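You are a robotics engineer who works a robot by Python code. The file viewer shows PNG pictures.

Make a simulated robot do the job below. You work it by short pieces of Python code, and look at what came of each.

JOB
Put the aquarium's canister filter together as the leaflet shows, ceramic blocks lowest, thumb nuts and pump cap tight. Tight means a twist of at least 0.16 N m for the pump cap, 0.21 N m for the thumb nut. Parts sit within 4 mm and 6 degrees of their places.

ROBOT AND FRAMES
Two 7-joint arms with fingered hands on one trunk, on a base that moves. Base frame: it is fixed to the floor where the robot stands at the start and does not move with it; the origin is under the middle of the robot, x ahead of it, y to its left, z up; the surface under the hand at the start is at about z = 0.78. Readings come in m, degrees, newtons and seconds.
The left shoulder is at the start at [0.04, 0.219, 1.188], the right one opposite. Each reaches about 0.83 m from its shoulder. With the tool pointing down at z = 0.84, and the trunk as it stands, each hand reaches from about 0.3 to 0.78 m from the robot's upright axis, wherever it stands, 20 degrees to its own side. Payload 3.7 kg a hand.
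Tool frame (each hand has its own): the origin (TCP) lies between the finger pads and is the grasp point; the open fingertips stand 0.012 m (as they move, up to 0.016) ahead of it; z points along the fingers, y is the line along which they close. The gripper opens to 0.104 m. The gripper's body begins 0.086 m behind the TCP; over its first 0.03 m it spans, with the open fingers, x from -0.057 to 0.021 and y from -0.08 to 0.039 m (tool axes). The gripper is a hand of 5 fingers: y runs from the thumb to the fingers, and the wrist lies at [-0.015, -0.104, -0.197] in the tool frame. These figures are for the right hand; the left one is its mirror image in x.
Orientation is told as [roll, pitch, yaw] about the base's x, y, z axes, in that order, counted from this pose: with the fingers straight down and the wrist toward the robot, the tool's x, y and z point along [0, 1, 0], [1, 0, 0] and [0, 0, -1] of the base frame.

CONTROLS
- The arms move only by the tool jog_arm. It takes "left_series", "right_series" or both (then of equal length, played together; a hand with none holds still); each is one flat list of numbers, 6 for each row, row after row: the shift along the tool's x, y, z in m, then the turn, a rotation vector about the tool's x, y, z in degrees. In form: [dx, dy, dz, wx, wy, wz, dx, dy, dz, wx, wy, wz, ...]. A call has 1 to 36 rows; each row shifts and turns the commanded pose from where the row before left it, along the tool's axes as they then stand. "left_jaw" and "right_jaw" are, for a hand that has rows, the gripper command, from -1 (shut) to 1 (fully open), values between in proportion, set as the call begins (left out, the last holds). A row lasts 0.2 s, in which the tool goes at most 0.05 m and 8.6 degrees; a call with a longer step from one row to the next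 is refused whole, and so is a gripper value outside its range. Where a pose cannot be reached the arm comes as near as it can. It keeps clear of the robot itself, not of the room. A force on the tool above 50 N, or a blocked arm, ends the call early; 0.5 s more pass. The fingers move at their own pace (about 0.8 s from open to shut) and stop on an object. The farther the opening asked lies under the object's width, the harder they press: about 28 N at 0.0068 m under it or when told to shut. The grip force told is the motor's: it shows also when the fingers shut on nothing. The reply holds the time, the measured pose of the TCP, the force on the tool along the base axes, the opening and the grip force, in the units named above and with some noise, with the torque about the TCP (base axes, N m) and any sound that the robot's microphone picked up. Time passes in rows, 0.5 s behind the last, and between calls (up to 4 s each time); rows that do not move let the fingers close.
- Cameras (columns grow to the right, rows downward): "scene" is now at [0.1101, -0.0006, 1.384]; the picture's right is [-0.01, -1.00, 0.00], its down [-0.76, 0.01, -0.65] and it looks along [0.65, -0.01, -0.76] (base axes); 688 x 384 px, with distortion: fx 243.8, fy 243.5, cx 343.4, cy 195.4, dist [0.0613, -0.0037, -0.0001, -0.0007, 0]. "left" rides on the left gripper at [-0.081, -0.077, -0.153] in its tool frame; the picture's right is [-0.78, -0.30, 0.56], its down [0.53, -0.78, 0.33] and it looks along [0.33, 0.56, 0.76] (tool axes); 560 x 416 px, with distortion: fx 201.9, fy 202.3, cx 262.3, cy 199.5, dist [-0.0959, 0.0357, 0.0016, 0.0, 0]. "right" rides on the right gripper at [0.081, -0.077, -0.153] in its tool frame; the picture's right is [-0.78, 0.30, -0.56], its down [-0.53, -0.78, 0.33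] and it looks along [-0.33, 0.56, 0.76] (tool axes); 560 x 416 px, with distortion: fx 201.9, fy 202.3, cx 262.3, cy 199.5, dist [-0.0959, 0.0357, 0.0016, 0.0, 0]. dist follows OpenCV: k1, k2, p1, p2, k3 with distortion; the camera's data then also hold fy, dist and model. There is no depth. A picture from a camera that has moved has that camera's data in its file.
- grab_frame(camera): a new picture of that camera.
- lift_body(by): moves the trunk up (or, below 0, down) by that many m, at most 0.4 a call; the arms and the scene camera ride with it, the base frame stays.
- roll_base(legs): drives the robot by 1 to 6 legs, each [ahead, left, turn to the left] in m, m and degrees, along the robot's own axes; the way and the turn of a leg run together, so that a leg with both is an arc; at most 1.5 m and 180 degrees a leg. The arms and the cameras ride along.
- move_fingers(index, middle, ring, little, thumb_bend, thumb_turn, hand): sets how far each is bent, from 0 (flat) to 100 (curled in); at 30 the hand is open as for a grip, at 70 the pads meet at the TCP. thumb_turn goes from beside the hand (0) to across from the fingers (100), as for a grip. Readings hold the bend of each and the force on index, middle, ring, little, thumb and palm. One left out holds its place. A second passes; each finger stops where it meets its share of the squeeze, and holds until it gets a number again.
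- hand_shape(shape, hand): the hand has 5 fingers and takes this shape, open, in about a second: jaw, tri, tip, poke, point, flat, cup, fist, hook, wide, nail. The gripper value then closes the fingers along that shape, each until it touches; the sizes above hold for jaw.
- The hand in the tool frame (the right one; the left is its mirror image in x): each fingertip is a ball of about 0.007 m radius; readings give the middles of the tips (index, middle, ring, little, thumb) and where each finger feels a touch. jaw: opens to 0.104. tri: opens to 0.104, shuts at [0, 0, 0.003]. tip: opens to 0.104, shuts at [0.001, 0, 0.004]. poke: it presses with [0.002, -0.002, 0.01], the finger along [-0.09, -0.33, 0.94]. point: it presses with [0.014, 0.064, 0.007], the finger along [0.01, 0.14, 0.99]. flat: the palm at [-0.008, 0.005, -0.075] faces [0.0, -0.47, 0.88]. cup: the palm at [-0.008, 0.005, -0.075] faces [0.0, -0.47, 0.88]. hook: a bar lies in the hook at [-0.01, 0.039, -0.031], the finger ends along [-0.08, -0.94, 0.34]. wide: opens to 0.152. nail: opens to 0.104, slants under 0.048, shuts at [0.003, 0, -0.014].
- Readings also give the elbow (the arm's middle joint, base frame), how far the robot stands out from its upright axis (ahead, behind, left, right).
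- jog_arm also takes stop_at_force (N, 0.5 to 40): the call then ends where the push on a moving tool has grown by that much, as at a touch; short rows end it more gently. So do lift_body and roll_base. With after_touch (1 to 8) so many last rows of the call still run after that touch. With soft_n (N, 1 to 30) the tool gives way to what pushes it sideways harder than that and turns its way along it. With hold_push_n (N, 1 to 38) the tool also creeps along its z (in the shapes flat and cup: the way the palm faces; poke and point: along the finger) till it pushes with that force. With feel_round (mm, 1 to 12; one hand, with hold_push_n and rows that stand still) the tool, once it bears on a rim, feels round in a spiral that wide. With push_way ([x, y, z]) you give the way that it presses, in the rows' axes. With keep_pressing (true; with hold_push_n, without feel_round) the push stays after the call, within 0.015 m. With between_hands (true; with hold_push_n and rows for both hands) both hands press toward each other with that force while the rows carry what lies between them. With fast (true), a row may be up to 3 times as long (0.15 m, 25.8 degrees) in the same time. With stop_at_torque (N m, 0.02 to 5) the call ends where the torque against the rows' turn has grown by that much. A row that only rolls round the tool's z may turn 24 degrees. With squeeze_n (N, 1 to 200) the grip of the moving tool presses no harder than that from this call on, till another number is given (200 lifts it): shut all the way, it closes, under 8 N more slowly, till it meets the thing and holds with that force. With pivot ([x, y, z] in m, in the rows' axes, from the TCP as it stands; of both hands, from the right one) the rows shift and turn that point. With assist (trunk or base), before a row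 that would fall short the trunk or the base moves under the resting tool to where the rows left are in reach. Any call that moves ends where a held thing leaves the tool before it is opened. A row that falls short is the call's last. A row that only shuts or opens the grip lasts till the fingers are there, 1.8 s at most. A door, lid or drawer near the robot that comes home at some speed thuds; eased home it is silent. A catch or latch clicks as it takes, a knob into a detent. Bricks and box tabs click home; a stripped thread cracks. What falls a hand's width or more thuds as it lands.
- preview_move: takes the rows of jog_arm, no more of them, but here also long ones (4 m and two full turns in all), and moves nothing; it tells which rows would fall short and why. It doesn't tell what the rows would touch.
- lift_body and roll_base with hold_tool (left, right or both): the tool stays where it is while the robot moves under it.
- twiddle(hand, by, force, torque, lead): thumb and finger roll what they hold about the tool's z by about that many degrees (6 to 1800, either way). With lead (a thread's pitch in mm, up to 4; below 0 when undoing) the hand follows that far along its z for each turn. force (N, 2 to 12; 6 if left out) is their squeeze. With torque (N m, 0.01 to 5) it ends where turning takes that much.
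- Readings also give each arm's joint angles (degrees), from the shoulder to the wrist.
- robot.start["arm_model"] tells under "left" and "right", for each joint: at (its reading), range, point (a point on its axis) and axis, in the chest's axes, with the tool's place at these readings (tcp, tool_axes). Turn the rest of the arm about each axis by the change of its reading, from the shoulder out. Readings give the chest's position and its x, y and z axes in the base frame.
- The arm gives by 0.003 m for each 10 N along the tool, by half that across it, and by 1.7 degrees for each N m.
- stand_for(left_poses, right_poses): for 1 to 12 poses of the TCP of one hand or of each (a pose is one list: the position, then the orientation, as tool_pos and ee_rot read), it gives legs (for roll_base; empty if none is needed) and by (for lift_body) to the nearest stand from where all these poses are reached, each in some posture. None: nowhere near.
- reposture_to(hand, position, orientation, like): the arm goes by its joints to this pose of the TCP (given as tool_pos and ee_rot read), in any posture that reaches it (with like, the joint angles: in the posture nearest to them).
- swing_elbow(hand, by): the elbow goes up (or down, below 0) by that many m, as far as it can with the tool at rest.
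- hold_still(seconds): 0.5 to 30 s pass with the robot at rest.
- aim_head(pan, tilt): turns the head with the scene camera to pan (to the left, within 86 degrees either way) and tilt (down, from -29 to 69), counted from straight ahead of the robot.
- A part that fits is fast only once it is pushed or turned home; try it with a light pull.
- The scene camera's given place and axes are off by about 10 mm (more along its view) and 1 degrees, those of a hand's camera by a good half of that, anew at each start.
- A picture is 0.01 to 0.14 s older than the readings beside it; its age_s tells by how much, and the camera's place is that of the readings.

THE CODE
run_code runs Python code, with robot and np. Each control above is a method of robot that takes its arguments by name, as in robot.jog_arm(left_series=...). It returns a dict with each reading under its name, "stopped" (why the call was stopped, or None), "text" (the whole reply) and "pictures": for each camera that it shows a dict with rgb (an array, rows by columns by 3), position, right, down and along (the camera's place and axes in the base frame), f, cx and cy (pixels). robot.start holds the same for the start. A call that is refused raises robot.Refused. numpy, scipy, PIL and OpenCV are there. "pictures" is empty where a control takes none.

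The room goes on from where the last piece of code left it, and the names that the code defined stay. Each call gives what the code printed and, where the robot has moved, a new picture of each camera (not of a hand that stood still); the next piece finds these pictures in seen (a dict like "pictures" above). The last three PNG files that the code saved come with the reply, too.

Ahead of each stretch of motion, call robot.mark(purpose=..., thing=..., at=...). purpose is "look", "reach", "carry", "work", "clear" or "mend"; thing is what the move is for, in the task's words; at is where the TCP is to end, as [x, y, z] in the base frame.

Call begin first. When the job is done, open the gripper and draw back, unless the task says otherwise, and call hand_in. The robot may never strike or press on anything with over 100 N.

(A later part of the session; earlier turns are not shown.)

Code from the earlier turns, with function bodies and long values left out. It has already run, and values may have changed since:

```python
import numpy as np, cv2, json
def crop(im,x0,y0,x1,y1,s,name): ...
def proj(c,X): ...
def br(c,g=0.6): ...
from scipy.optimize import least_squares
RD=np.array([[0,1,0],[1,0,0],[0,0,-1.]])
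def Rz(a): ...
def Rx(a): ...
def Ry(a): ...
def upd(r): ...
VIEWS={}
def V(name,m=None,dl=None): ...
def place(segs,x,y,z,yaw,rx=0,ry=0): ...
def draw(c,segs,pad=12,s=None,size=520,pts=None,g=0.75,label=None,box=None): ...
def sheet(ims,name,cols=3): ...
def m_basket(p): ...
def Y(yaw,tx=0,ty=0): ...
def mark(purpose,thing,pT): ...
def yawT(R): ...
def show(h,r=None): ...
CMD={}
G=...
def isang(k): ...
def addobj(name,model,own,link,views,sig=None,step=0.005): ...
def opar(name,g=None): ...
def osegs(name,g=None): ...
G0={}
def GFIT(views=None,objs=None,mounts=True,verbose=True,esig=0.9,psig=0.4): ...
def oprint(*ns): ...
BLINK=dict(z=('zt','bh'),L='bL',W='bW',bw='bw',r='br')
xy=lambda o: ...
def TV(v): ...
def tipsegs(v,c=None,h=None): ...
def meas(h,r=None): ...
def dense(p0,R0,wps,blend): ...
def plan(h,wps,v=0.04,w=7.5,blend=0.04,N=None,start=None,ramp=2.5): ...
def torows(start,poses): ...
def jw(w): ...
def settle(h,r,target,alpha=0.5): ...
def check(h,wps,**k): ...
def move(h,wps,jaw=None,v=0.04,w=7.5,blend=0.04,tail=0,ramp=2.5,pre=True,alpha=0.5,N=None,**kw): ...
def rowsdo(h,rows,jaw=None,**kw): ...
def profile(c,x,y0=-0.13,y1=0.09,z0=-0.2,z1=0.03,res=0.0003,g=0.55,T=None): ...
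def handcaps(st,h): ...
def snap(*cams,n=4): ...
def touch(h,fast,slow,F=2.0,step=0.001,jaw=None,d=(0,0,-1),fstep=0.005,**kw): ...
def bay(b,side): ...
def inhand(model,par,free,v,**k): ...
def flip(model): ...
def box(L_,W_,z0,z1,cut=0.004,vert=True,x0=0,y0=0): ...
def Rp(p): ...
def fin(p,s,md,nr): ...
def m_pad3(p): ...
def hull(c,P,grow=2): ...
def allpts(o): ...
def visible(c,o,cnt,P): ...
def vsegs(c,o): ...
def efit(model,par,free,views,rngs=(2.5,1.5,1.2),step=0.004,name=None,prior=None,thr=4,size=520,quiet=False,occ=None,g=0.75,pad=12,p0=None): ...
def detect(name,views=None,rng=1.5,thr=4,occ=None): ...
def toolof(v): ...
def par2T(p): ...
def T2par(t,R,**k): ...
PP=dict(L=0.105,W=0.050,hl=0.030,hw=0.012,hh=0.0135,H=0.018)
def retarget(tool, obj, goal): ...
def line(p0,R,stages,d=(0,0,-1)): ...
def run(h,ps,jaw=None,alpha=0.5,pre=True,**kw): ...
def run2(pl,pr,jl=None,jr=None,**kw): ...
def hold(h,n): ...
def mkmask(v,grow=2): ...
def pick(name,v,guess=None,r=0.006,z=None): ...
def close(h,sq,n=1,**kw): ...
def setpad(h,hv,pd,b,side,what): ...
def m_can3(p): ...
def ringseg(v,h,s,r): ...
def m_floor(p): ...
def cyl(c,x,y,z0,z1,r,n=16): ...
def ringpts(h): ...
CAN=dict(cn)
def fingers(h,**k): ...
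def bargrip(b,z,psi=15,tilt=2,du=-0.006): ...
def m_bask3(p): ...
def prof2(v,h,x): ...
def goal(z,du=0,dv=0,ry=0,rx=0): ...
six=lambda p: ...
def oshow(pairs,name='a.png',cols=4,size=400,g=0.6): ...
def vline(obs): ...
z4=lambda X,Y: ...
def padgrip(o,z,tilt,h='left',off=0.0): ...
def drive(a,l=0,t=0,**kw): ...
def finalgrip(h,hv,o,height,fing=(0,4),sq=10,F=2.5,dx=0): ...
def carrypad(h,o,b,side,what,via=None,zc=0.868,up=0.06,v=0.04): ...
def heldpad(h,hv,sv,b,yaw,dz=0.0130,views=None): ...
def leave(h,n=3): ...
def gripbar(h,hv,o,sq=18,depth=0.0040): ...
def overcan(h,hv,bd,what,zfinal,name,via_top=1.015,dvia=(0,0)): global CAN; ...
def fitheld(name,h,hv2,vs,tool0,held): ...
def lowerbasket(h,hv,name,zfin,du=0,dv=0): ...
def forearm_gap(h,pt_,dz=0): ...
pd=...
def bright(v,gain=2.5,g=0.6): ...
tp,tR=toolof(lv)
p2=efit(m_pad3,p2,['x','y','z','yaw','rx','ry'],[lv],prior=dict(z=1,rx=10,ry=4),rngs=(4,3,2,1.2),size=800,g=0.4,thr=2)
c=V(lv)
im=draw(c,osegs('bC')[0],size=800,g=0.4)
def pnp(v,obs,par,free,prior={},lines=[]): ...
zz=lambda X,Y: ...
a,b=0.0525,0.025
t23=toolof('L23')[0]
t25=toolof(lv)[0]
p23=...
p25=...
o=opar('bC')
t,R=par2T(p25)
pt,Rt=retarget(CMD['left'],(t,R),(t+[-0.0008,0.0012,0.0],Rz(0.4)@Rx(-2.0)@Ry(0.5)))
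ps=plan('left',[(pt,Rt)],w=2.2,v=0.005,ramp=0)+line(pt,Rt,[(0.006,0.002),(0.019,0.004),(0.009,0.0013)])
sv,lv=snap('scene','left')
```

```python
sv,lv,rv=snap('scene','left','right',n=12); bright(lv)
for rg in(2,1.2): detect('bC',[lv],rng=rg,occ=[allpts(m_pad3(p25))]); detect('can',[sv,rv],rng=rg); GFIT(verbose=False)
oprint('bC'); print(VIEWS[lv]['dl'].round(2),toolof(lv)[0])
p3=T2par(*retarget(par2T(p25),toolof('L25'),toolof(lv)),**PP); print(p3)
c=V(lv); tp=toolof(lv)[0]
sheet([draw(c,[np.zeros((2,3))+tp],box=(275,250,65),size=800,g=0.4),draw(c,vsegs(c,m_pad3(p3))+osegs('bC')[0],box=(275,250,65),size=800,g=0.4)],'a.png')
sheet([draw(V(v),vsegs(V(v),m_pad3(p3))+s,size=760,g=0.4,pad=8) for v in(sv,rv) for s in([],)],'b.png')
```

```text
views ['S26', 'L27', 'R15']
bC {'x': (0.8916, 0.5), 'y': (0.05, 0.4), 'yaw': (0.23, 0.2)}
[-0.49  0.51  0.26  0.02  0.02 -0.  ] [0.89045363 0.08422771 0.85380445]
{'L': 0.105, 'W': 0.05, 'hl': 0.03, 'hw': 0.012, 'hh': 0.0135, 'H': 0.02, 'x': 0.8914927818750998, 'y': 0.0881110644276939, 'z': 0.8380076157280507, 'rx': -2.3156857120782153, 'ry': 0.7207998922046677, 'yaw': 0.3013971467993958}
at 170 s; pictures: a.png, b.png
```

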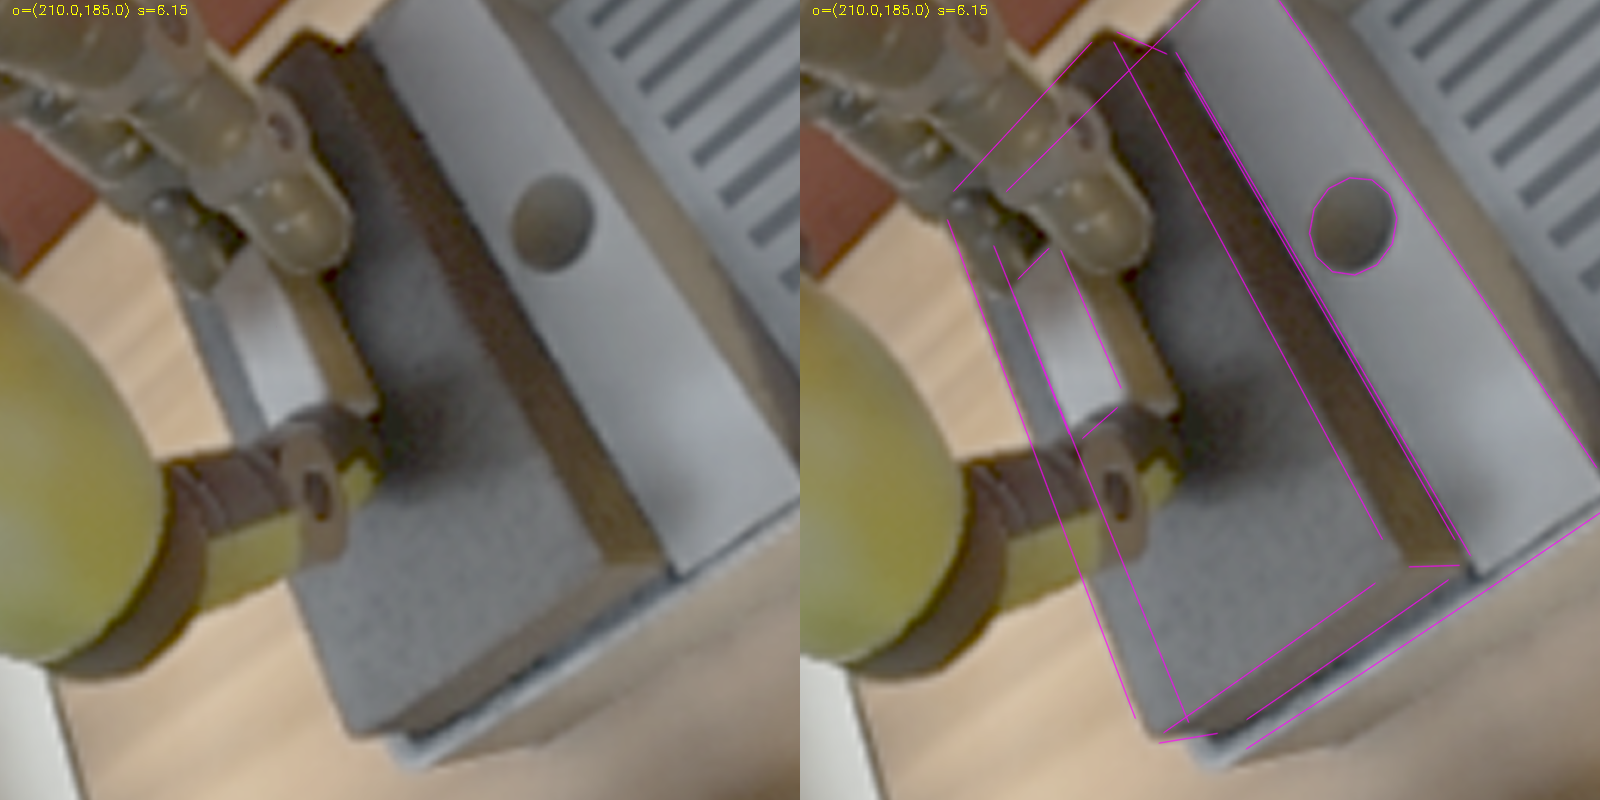

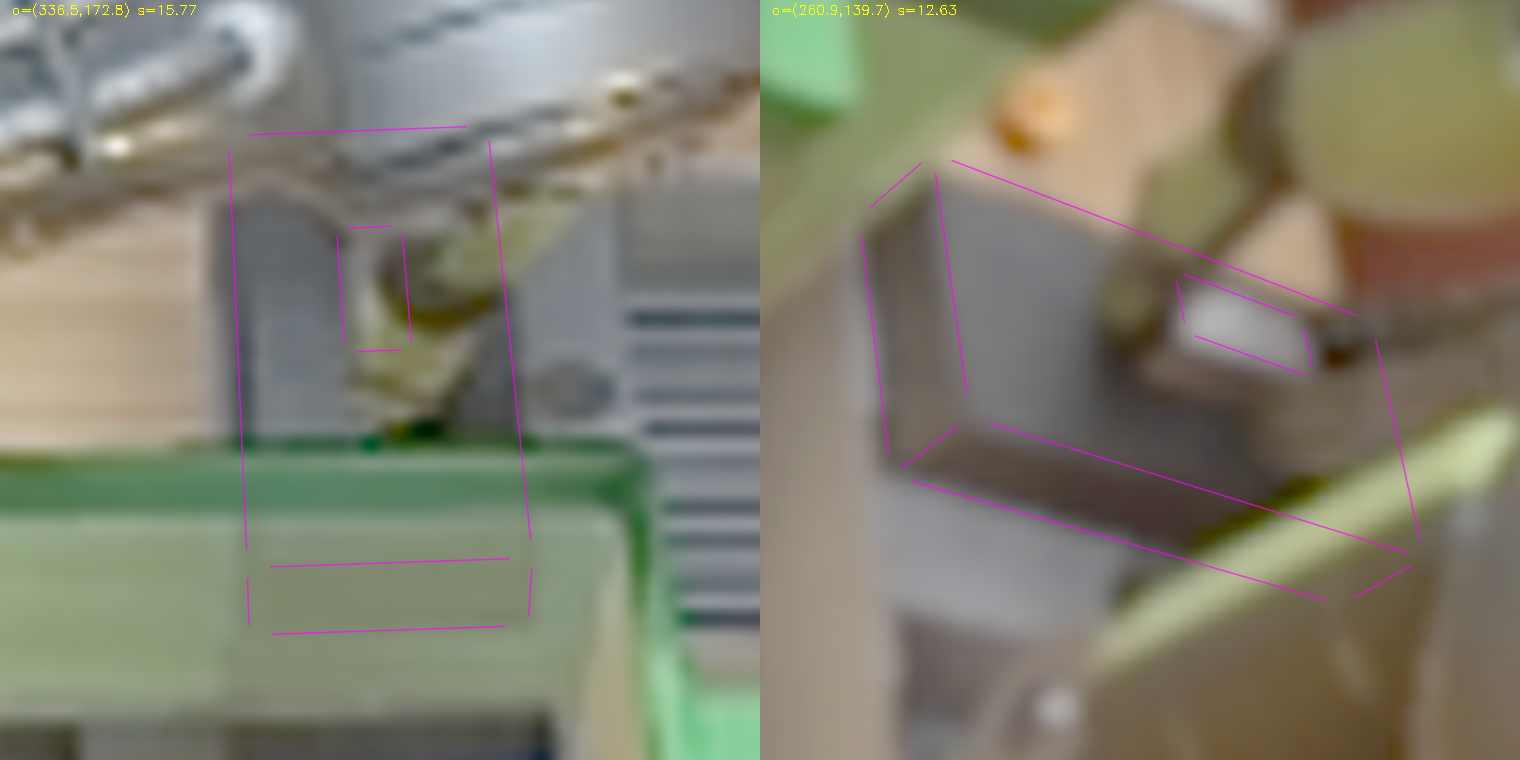

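```python
CMD['left']=toolof(lv); p0,Rt=CMD['left']
pt=p0+[0.0,0.0027,0.001]
ps=[(p0+[0,0.0005,0.0015],Rt),(pt+[0,0,0.0005],Rt),(pt,Rt)]+line(pt,Rt,[(0.006,0.0015),(0.024,0.004),(0.009,0.0013)])
r=run('left',ps,stop_at_force=2.5); print('TCP',CMD['left'][0])
sv,lv=snap('scene','left'); crop(br(VIEWS[lv],0.45)['rgb'],200,120,420,330,4,'b.png')
```

```text
left t 173.3 p [0.8906 0.0873 0.8272] rpy [ 6.5 -1.2 -6.4] F [ 0.4 -1.   0.5] M [ 0.01 -0.04  0.01] w 0.0245 g 8.9 ff [0.9, 7.5, 0.0, 0.0, 7.2, 0.0] bend [69.0, 62.0, 100.0, 100.0, 58.0, 100.0]
   q [66.7, 0.0, -85.6, 66.6, 29.2, -72.5, 66.1] elbow [0.648 0.356 1.058] chest [0.319  0.1527 1.1837] stopped: stopped in row 14 (left hand): the force on the tool changed by as much as was asked; the commanded pose now lies on the row's line, as far along as the tool got
    left_touch : [[-0.0071, 0.0109, 0.0064], [0.0078, 0.0136, 0.0038], None, None, [0.0006, -0.0158, 0.002]]
    left joints allow a turn about the tool's z of : [90.0, -40.0]
    stopped in row 14 (left hand) : the force on the tool changed by as much as was asked; the commanded pose now lies on the row's line, as far along as the tool got
   err mm [ 0.  -0.2 11.6] deg [ 0.66 -0.02  0.13]
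TCP [0.89046371 0.08672918 0.82738016]
views ['S27', 'L28']
at 173 s; pictures: scene, left, b.png
```

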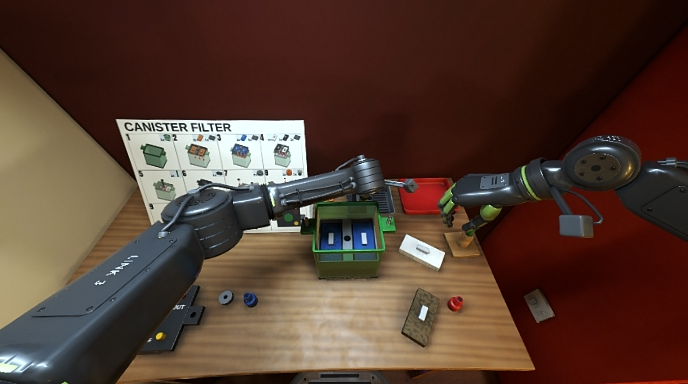

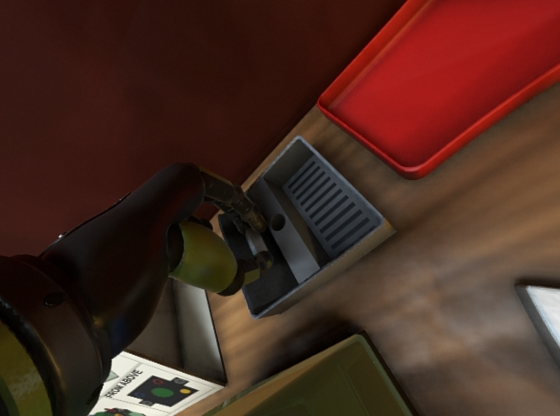

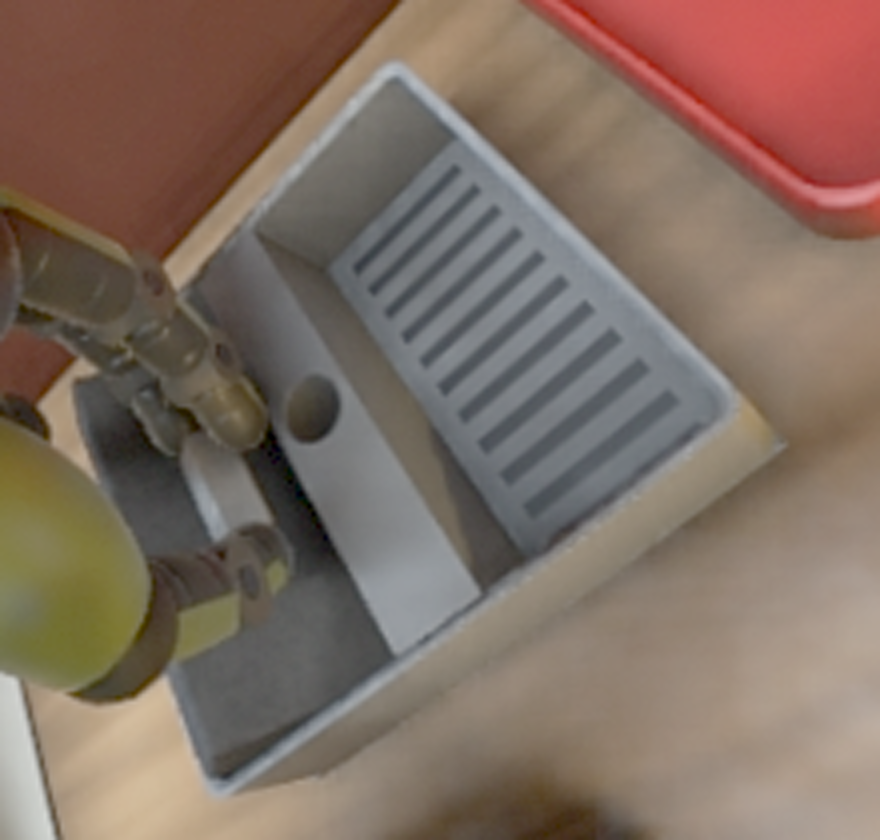

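```python
sv,lv,rv=snap('scene','left','right',n=12); bright(lv)
addobj('bC2',m_basket,xy(opar('bC')),BLINK,[])
for rg in(2,1.2): detect('bC2',[lv],rng=rg,occ=[allpts(m_pad3(dict(p25,z=0.82,rx=20)))]); detect('can',[sv,rv],rng=rg); GFIT(verbose=False)
oprint('bC2'); print(VIEWS[lv]['dl'].round(2),toolof(lv)[0])
c=V(lv); tp=toolof(lv)[0]
sheet([draw(c,[np.zeros((2,3))+tp],box=(265,255,70),size=800,g=0.4),draw(c,osegs('bC2')[0],box=(265,255,70),size=800,g=0.4)],'a.png')
sheet([draw(V(v),osegs('bC2')[0],size=760,g=0.4,pad=8) for v in(sv,rv)],'b.png')
```

```text
views ['S28', 'L29', 'R16']
bC2 {'x': (0.8925, 0.9), 'y': (0.0506, 0.9), 'yaw': (1.68, 0.3)}
[-0.19 -0.08 -0.2  -0.01  0.01  0.  ] [0.89060205 0.08611944 0.82798852]
at 173 s; pictures: a.png, b.png
```

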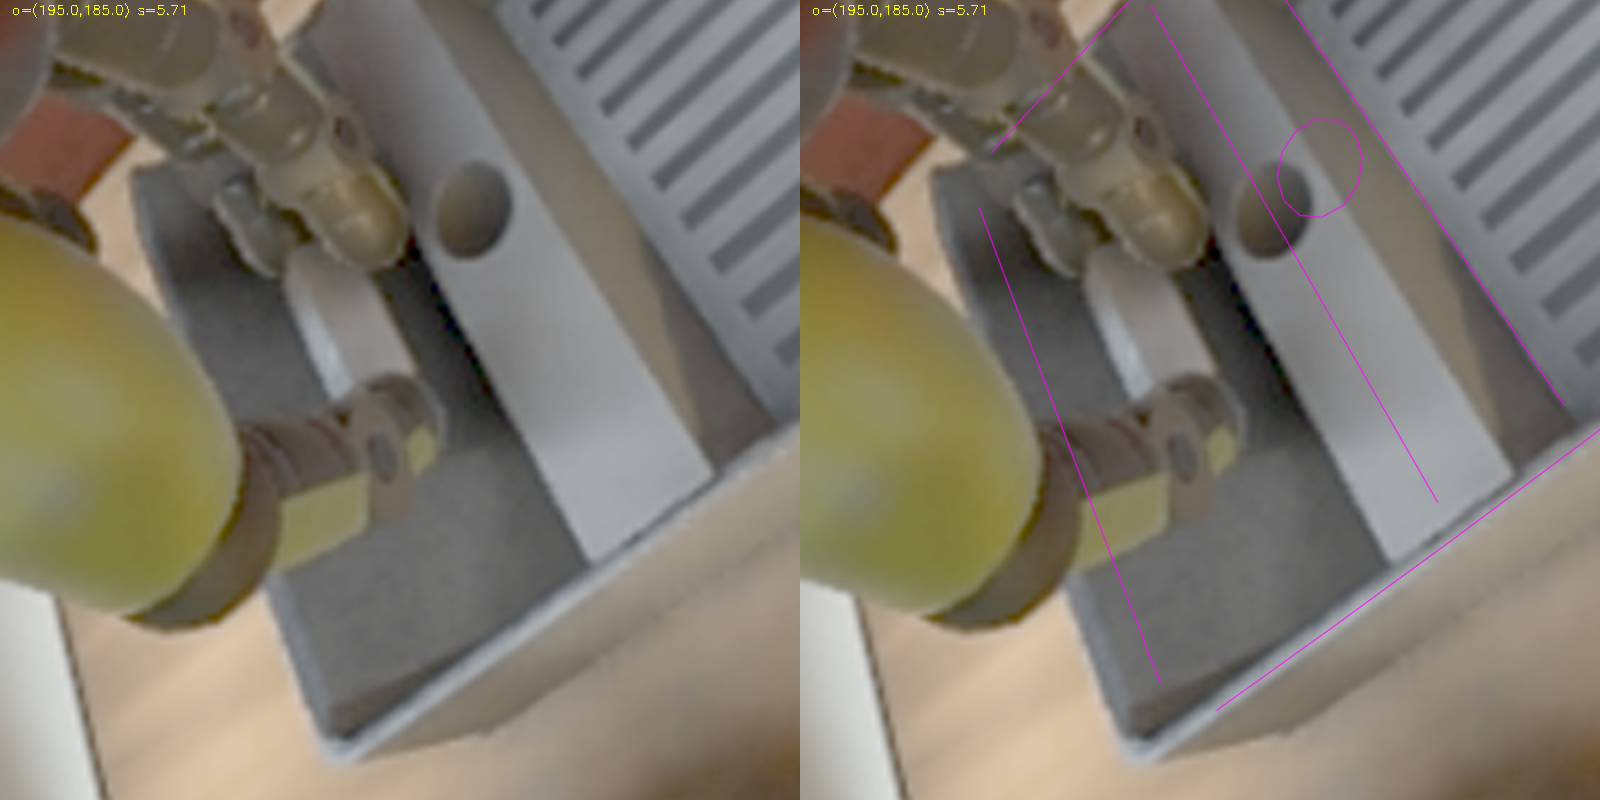

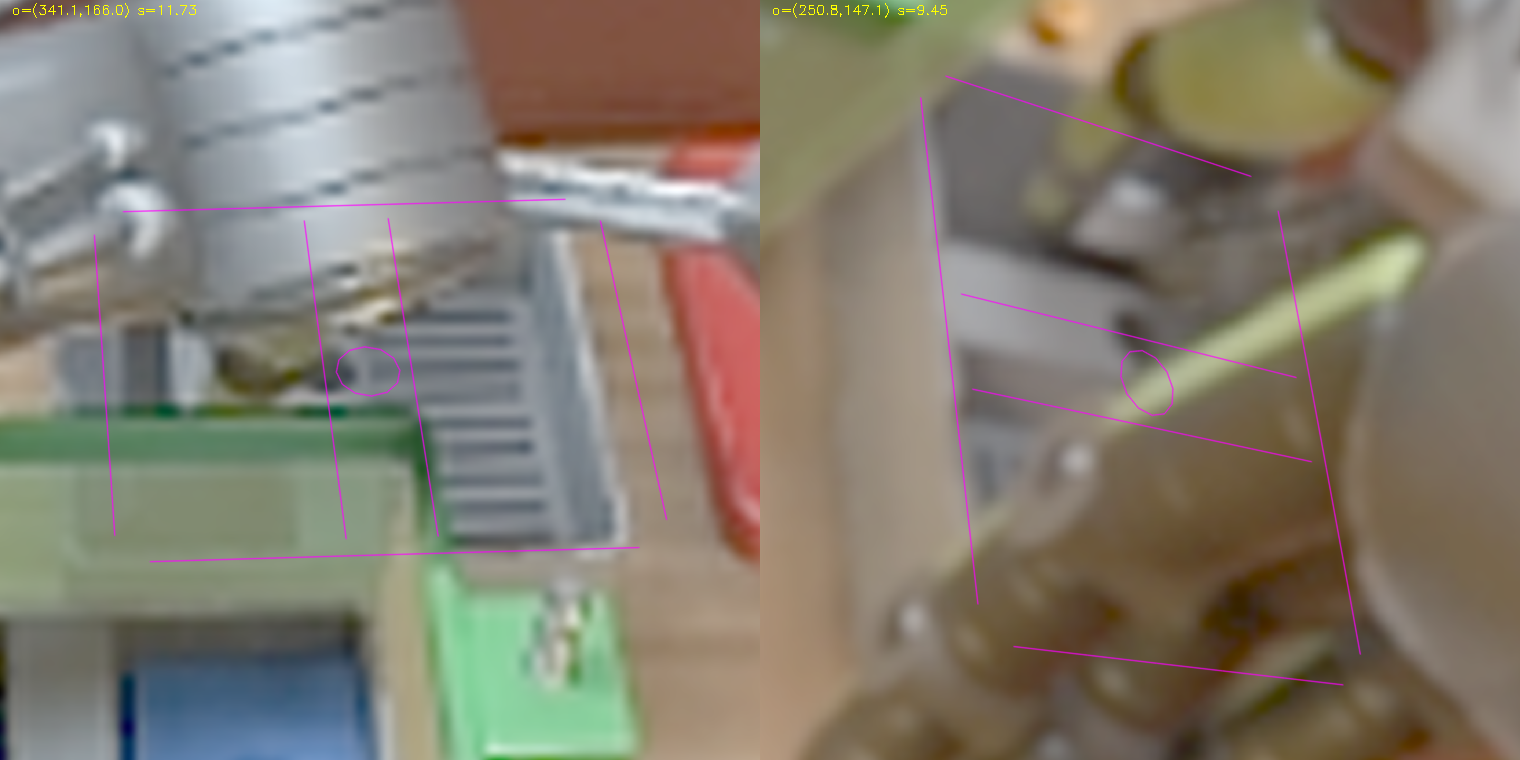

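```python
G['bC2.y']=G0['bC2.y']=0.0615; G['bC2.yaw']=G0['bC2.yaw']=1.0
pr=dict(PP,x=0.891,y=0.094,z=0.818,yaw=0,rx=46,ry=0)
for rg in(3,2,1.2): detect('bC2',[lv],rng=rg,occ=[allpts(m_pad3(pr))]); GFIT(verbose=False)
oprint('bC2')
zz=lambda X,Y:np.array([195+X/5.714,185+Y/5.714])
pr=pnp(lv,[((a,b,-.02),zz(133,175)),((-a,b,0),zz(335,705)),((-.015,.006,.0135),zz(352,385)),((.015,.006,.0135),zz(300,258))],pr,['x','y','z','yaw','rx','ry'],dict(z=2,ry=3,yaw=3,x=2),[((a,b,-.02),(-a,b,-.02),zz(150,250)),((a,b,-.02),(-a,b,-.02),zz(270,590)),((a,b,0),(-a,b,0),zz(180,290)),((.015,-.006,.0135),(-.015,-.006,.0135),zz(400,335)),((-a,b,0),(-a,-b,0),zz(430,665))])
sheet([draw(V(lv),vsegs(V(lv),m_pad3(pr))+osegs('bC2')[0],size=800,g=0.4),draw(V(sv),vsegs(V(sv),m_pad3(pr))+osegs('bC2')[0],size=800,g=0.4)],'a.png')
t,R=par2T(pr); print((np.array([[0,sb*b,z] for sb in(1,-1) for z in(0,-.02)])@R.T+t).round(4))
```

```text
bC2 {'x': (0.892, 0.9), 'y': (0.0611, 0.8), 'yaw': (1.81, 0.3)}
{'x': (0.8926, 0.4), 'y': (0.0962, 0.6), 'z': (0.8148, 0.7), 'yaw': (-5.3979, 0.4), 'rx': (48.7731, 0.7), 'ry': (-7.6272, 0.5)} [-0.5  1.6 -1.2 -0.1  1.4  3.3 -1.3 -3.   0.5  0.3 -0.1  1.5  1.   0.3  0.  -0.6 -0.7  0.  -1. ]
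[[0.8917 0.1129 0.8334]
 [0.8948 0.1277 0.8204]
 [0.8935 0.0796 0.7962]
 [0.8967 0.0944 0.7831]]
at 173 s; pictures: a.png
```

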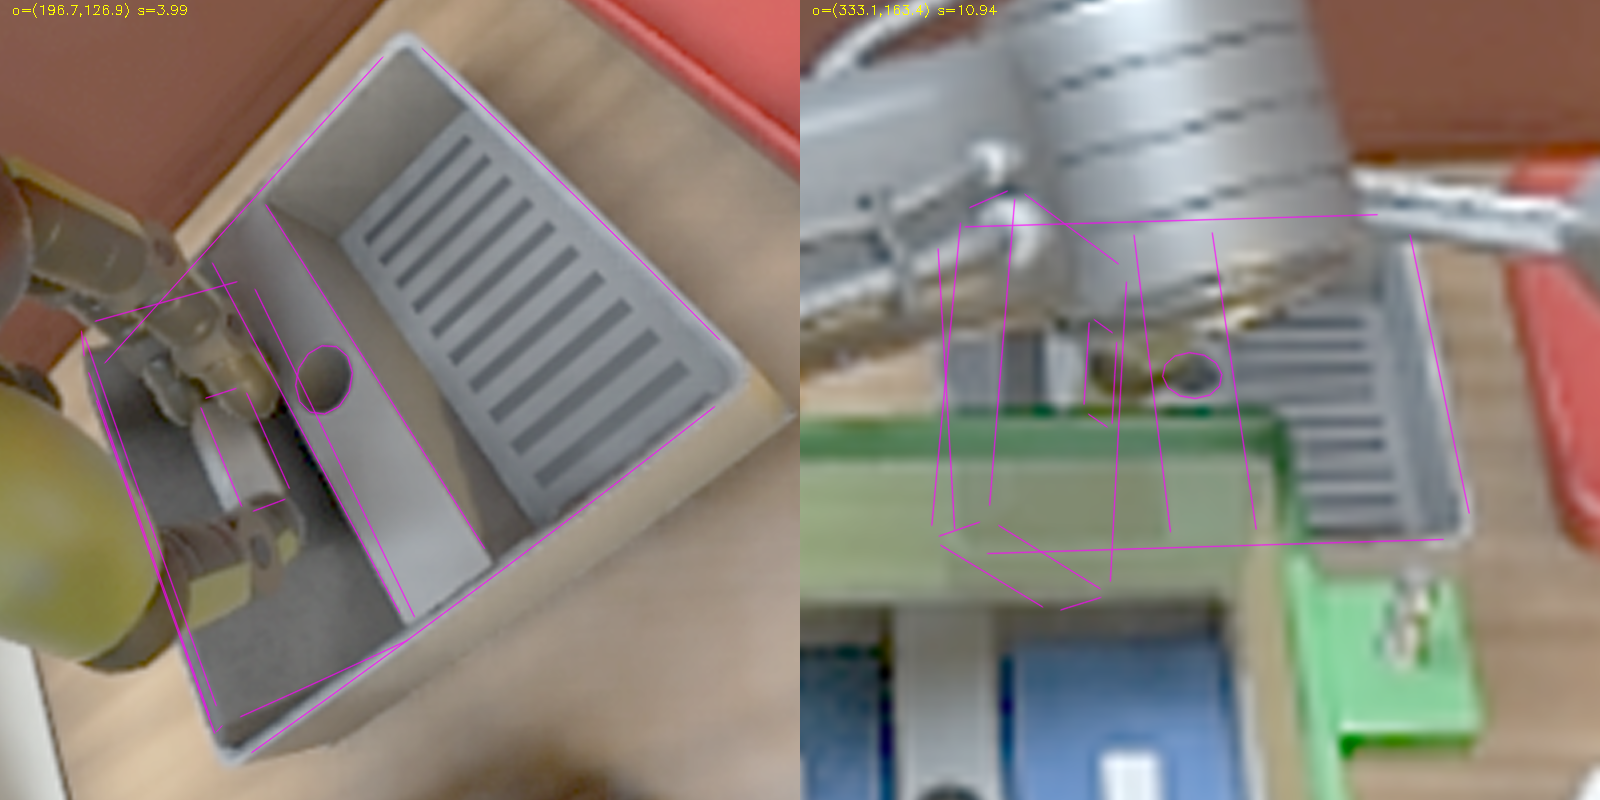

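```python
CMD['left']=toolof(lv); p0,R0_=CMD['left']
Rl=Rz(-6)@Rx(-14)@RD; pl=np.array([0.715,0.345,0.84])
wps=[(p0+[0,0,0.10],R0_,0.01),(p0+[0,0,0.195],Y(-6),0.035),(np.array([0.76,0.24,1.025]),Y(-10),0.05),(np.r_[pl[:2],1.0],Y(-6),0.04),(pl,Rl)]
ps=line(p0,R0_,[(0.004,0.004),(0.008,0.008)],d=(0,0,1)); ps+=plan('left',wps,start=ps[-1],v=0.036); print(len(ps))
mark('mend','black carbon pad',[0.715,0.36,0.815])
r=run('left',ps)
sv,lv=snap('scene','left'); crop(br(VIEWS[lv],0.6)['rgb'],180,150,380,350,4,'b.png'); crop(br(VIEWS[sv],0.6)['rgb'],200,160,420,300,5,'a.png')
```

```text
23
left t 179.1 p [0.7154 0.3474 0.838 ] rpy [-14.1   0.2  -6.1] F [-0.2 -0.3 -0.6] M [-0.04 -0.   -0.01] w 0.0213 g 9.4 ff [0.2, 7.3, 0.1, 0.0, 7.2, 0.0] bend [71.0, 61.0, 100.0, 100.0, 60.0, 100.0]
   q [40.2, 66.6, -68.5, 127.0, 32.4, -51.2, 69.5] elbow [0.456 0.658 1.08 ] chest [0.3183 0.1545 1.1845] stopped: None
    left_touch : [None, [0.0075, 0.0139, 0.0038], None, None, [0.0006, -0.0153, 0.0026]]
    left joints allow a turn about the tool's z of : [30.0, -110.0]
   err mm [ 0.7  1.4 -1.7] deg [-0.11  0.2  -0.08]
views ['S29', 'L30']
at 179 s; pictures: scene, left, b.png, a.png
```

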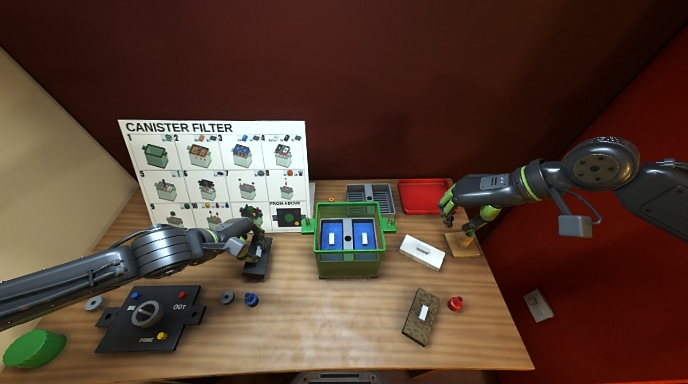

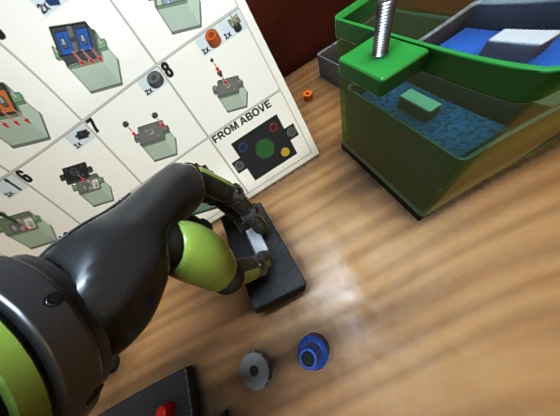

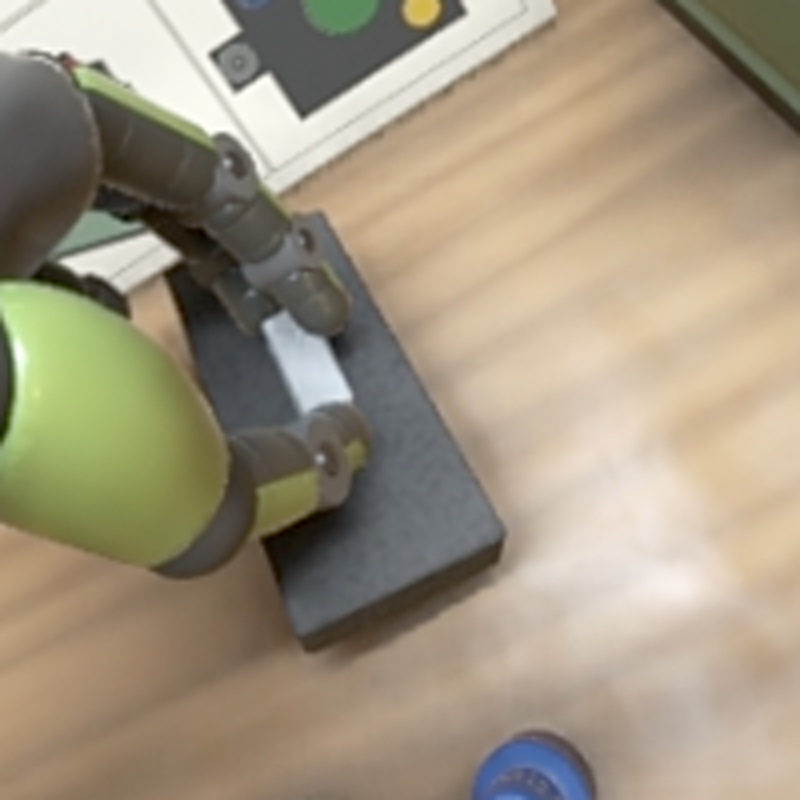

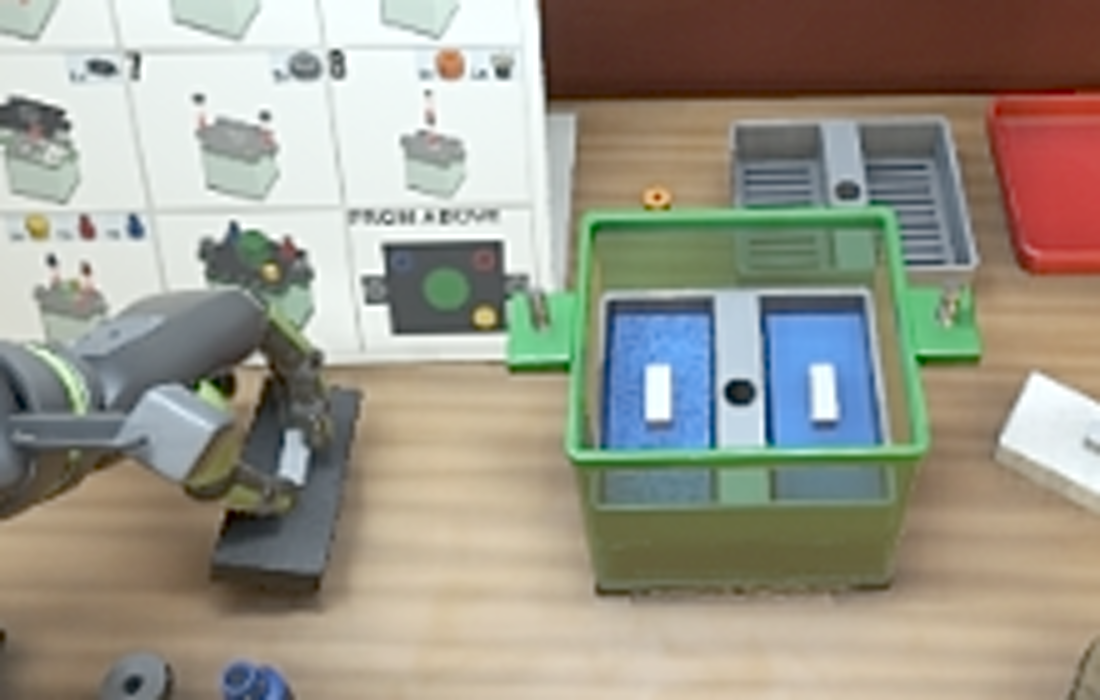

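```python
for rg in(2,1.2): detect('can',[sv],rng=rg); detect('bC2',[sv],rng=rg,occ=[place([np.array([[a_,b_,0] for a_ in(-.064,.064) for b_ in(-.074,.074)])],CAN['x'],CAN['y'],CAN['z'],1)[0]]); GFIT(verbose=False)
oprint('bC2')
bright(lv,1.5)
zz=lambda X,Y:np.array([180+(X+.5)/4-.5,150+(Y+.5)/4-.5])
pr=pnp(lv,[((a,-b,0),zz(324,211)),((-a,-b,0),zz(506,530)),((-a,b,0),zz(302,638)),((a,b,0),zz(163,268)),((-a,-b,-.02),zz(498,562)),((-a,b,-.02),zz(310,652))],dict(PP,x=0.715,y=0.35,z=0.825,yaw=0,rx=20,ry=0),['x','y','z','yaw','rx','ry'],dict(z=3))
pr=efit(m_pad3,pr,['x','y','z','yaw','rx','ry'],[lv,sv],rngs=(2,1.5,1.2),size=700,g=0.55,thr=2,name='a.png')
t,R=par2T(pr); print((np.array([[sa*a,sb*b,-.02] for sa in(1,-1) for sb in(1,-1)])@R.T+t).round(4),toolof(lv)[0])
```

```text
bC2 {'x': (0.8921, 0.8), 'y': (0.0615, 0.7), 'yaw': (1.78, 0.3)}
{'x': (0.7161, 0.2), 'y': (0.3504, 0.3), 'z': (0.8184, 0.8), 'yaw': (1.6665, 0.3), 'rx': (20.5599, 0.8), 'ry': (3.9306, 0.5)} [-0.3 -0.4  0.5  0.9 -0.1 -0.9 -0.   0.3  0.1 -0.4 -0.2  0.4  0.   0.  -0.9  0.   0.   0.1]
{'x': (0.7153, 0.16), 'y': (0.3502, 0.18), 'z': (0.8212, 0.69), 'yaw': (1.93, 0.21), 'rx': (19.26, 0.73), 'ry': (5.58, 0.53)} med 0.16 n 125
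[[0.7654 0.3821 0.8055]
 [0.7654 0.3349 0.7891]
 [0.661  0.3786 0.8157]
 [0.661  0.3314 0.7993]] [0.71592124 0.34521369 0.83855059]
at 179 s; pictures: a.png
```

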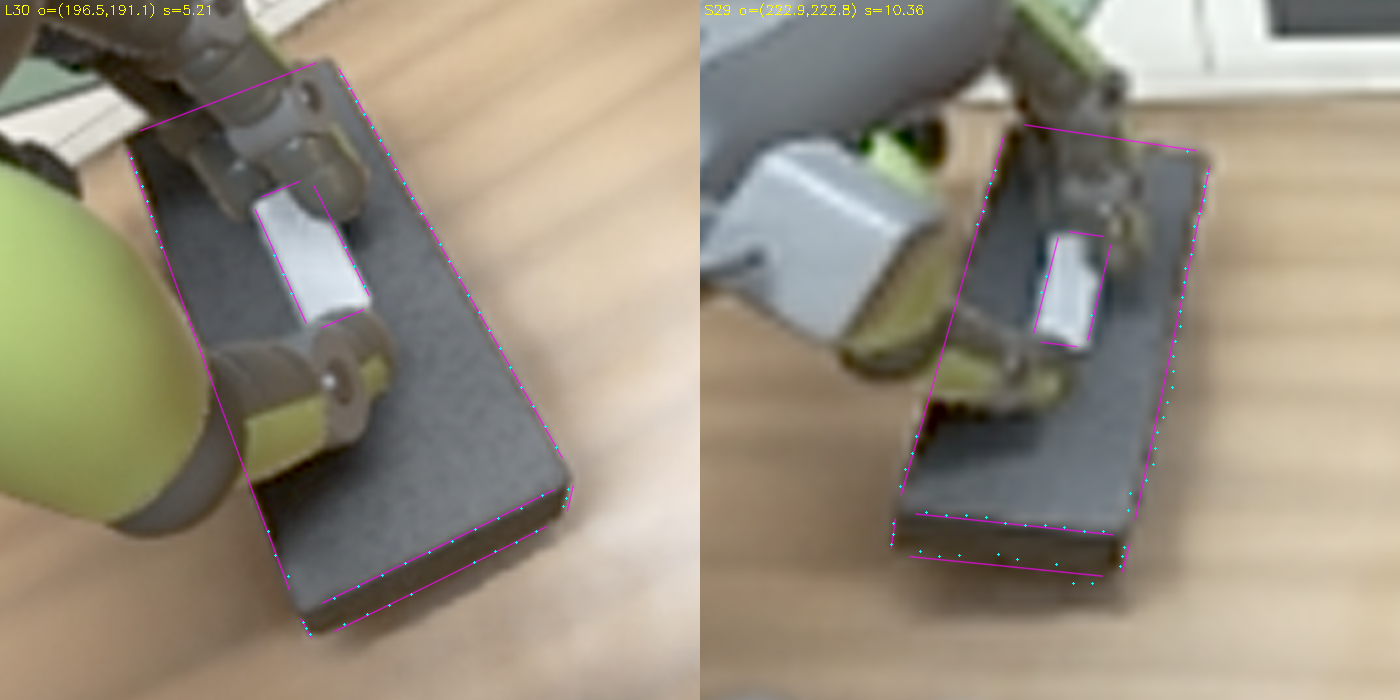

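```python
CMD['left']=toolof(lv)
pt,Rt=retarget(CMD['left'],(t,R),(np.array([0.715,0.350,0.810]),Rz(1.5)@Rx(10)))
print(pt,yawT(Rt))
ps=plan('left',[(pt,Rt)],w=3,v=0.005,ramp=0)+line(pt,Rt,[(0.005,0.0017)])
ps+=line(ps[-1][0],Rt,[(0.0065,0.0016)],d=(0,0.8,-0.6))
r=run('left',ps,stop_at_force=3.0)
p0,R0_=CMD['left']
ps=hold('left',3)+plan('left',[(p0+[0,0,0.022],R0_,0.01),(np.array([0.715,0.355,0.846]),Y(1.5))],v=0.01,w=6,ramp=1.5)
r=run('left',ps,jaw=0.046)
r=upd(robot.hand_shape(shape='tip',hand='left')); show('left',r)
sv,lv=snap('scene','left'); bright(lv,1.5)
pb=efit(m_pad3,dict(PP,x=0.715,y=0.355,z=0.801,yaw=1.5,rx=0,ry=0),['x','y','yaw'],[lv,sv],rngs=(5,4,3,2,1.2),size=700,g=0.55,thr=2,name='a.png')
```

```text
[0.71384703 0.34779317 0.82788402] [-22.6  -6.6  -5.6]
left t 182.0 p [0.7141 0.3539 0.8199] rpy [-22.6  -6.7  -5.7] F [0.6 0.  1.3] M [0.01 0.03 0.01] w 0.0219 g 9.3 ff [0.4, 7.8, 0.0, 0.0, 7.9, 0.0] bend [71.0, 62.0, 100.0, 100.0, 59.0, 100.0]
   q [29.1, 71.1, -65.9, 123.5, 19.0, -31.3, 79.1] elbow [0.423 0.671 1.085] chest [0.318  0.1546 1.1845] stopped: None
    left_touch : [[-0.0025, 0.0068, 0.0068], [0.0083, 0.0141, 0.0044], None, None, [0.0002, -0.0147, 0.0029]]
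    left joints allow a turn about the tool's z of : [20.0, -130.0]
   err mm [-0.1  0.2  1.2] deg [-0.04 -0.15 -0.15]
left t 185.5 p [0.7139 0.3552 0.8468] rpy [ 0.  -0.3  1.3] F [-0.5  0.7 -1. ] M [ 0.    0.02 -0.01] w 0.0456 g 0.0 ff [0.0, 0.1, 0.0, 0.1, 0.0, 0.0] bend [52.0, 52.0, 95.0, 96.0, 51.0, 100.0]
   q [43.1, 58.5, -69.7, 131.7, 23.3, -78.0, 74.4] elbow [0.486 0.638 1.055] chest [0.3172 0.1543 1.1832] stopped: None
    left joints allow a turn about the tool's z of : [240.0, -90.0]
   err mm [-0.7 -0.5  0.9] deg [ 0.05 -0.26 -0.17]
left t 186.4 p [0.714  0.3551 0.8466] rpy [ 0.  -0.3  1.3] F [-0.1  0.5 -0.1] M [-0.04 -0.    0.02] w 0.0927 g 0.1 ff [0.1, 0.0, 0.0, 0.0, 0.0, 0.0] bend [32.0, 91.0, 95.0, 96.0, 33.0, 98.0]
   q [43.1, 58.5, -69.6, 131.6, 23.3, -77.9, 74.3] elbow [0.486 0.638 1.055] chest [0.3173 0.1543 1.1832] stopped: None
views ['S30', 'L31']
{'x': (0.7143, 0.12), 'y': (0.3557, 0.09), 'yaw': (2.95, 0.18)} med 0.29 n 203
at 192 s; pictures: scene, left, a.png
```

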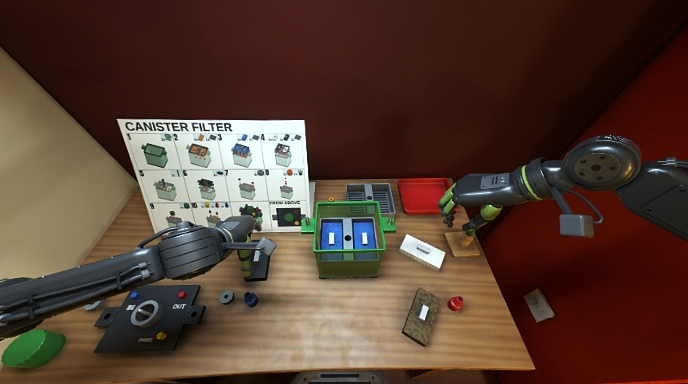

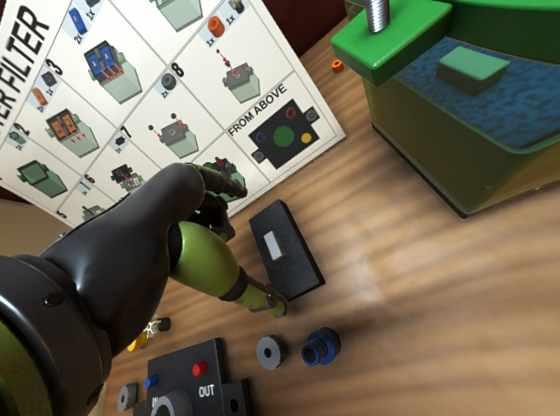

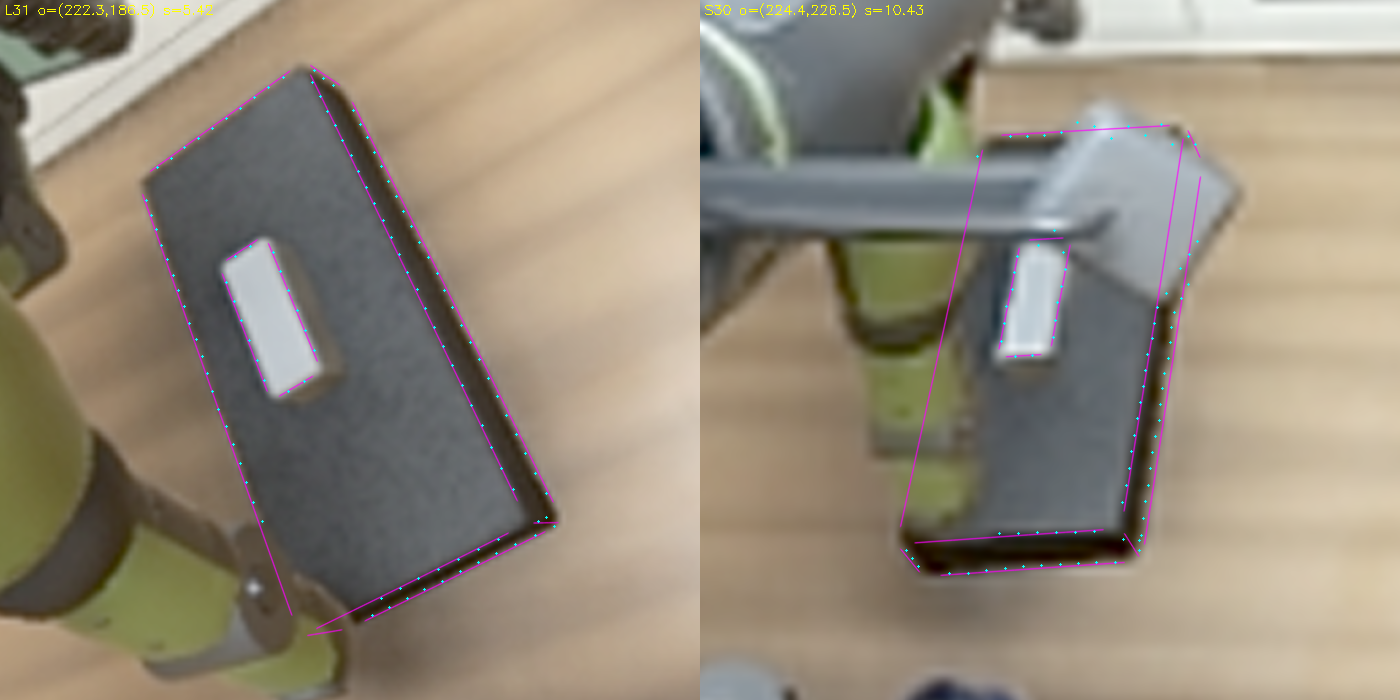

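```python
CMD['left']=toolof(lv)
pg,Rg=padgrip(pb,0.8142,0); pg+=Rg[:,0]*0.0
ps=plan('left',[(pg+[0,0,0.016],Rg)],v=0.006,ramp=0); ps+=[ps[-1]]*1
ps+=line(ps[-1][0],Rg,[(0.011,0.004),(0.005,0.002)])
r=run('left',ps,jaw=0.044,squeeze_n=12,stop_at_force=2.5)
if not r['stopped']:
    r=close('left',12,n=2)
    lref=snap('left',n=8); bright(lref,1.5)
    pb2=efit(m_pad3,pb,['x','y','yaw'],[lref],rngs=(3,2,1.2),size=700,g=0.55,thr=2,name='a.png')
    tref=toolof(lref); print((par2T(pb2)[0]-tref[0])@tref[1])
```

```text
left t 196.9 p [0.7134 0.3559 0.8126] rpy [-0.   0.3  3. ] F [ 0.9 -0.   0.7] M [-0.   -0.02  0.  ] w 0.0442 g 0.1 ff [0.9, 0.0, 0.0, 0.1, 0.0, 0.0] bend [53.0, 93.0, 95.0, 96.0, 55.0, 100.0]
   q [39.5, 56.9, -71.0, 127.8, 18.8, -75.7, 76.3] elbow [0.481 0.628 1.041] chest [0.3173 0.1543 1.1833] stopped: None
    left_touch : [[-0.0038, 0.0311, 0.0117], None, None, None, None]
    left joints allow a turn about the tool's z of : [240.0, -90.0]
   err mm [-0.6  0.4 -1. ] deg [0.04 0.3  0.13]
left t 198.4 p [0.7139 0.3557 0.8128] rpy [0.  0.2 3.1] F [0.9 1.1 1.7] M [ 0.04 -0.06  0.  ] w 0.0269 g 11.9 ff [8.5, 0.0, 0.0, 0.0, 5.8, 0.0] bend [60.0, 94.0, 96.0, 97.0, 59.0, 100.0]
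   q [39.5, 56.9, -71.0, 127.8, 18.6, -75.8, 76.4] elbow [0.483 0.627 1.042] chest [0.3173 0.1543 1.1832] stopped: None
    left_mean force : [0.1, 0.01, 1.51]
    left_touch : [[-0.0013, 0.0158, 0.0065], None, None, None, [0.0004, -0.0159, 0.0026]]
    right_mean force : [0.08, -0.08, -0.03]
    left joints allow a turn about the tool's z of : [240.0, -90.0]
   tips [[-0.0002, 0.0187, 0.0037], [0.0091, -0.0035, -0.0483], [0.0246, -0.0073, -0.056], [0.0357, -0.0082, -0.0632], [0.0, -0.0219, 0.0036]]
views ['L32']
{'x': (0.7136, 0.12), 'y': (0.3562, 0.09), 'yaw': (3.24, 0.18)} med 0.38 n 108
[-0.00007953 -0.00068711  0.0130334 ]
at 198 s; pictures: scene, left, a.png
```

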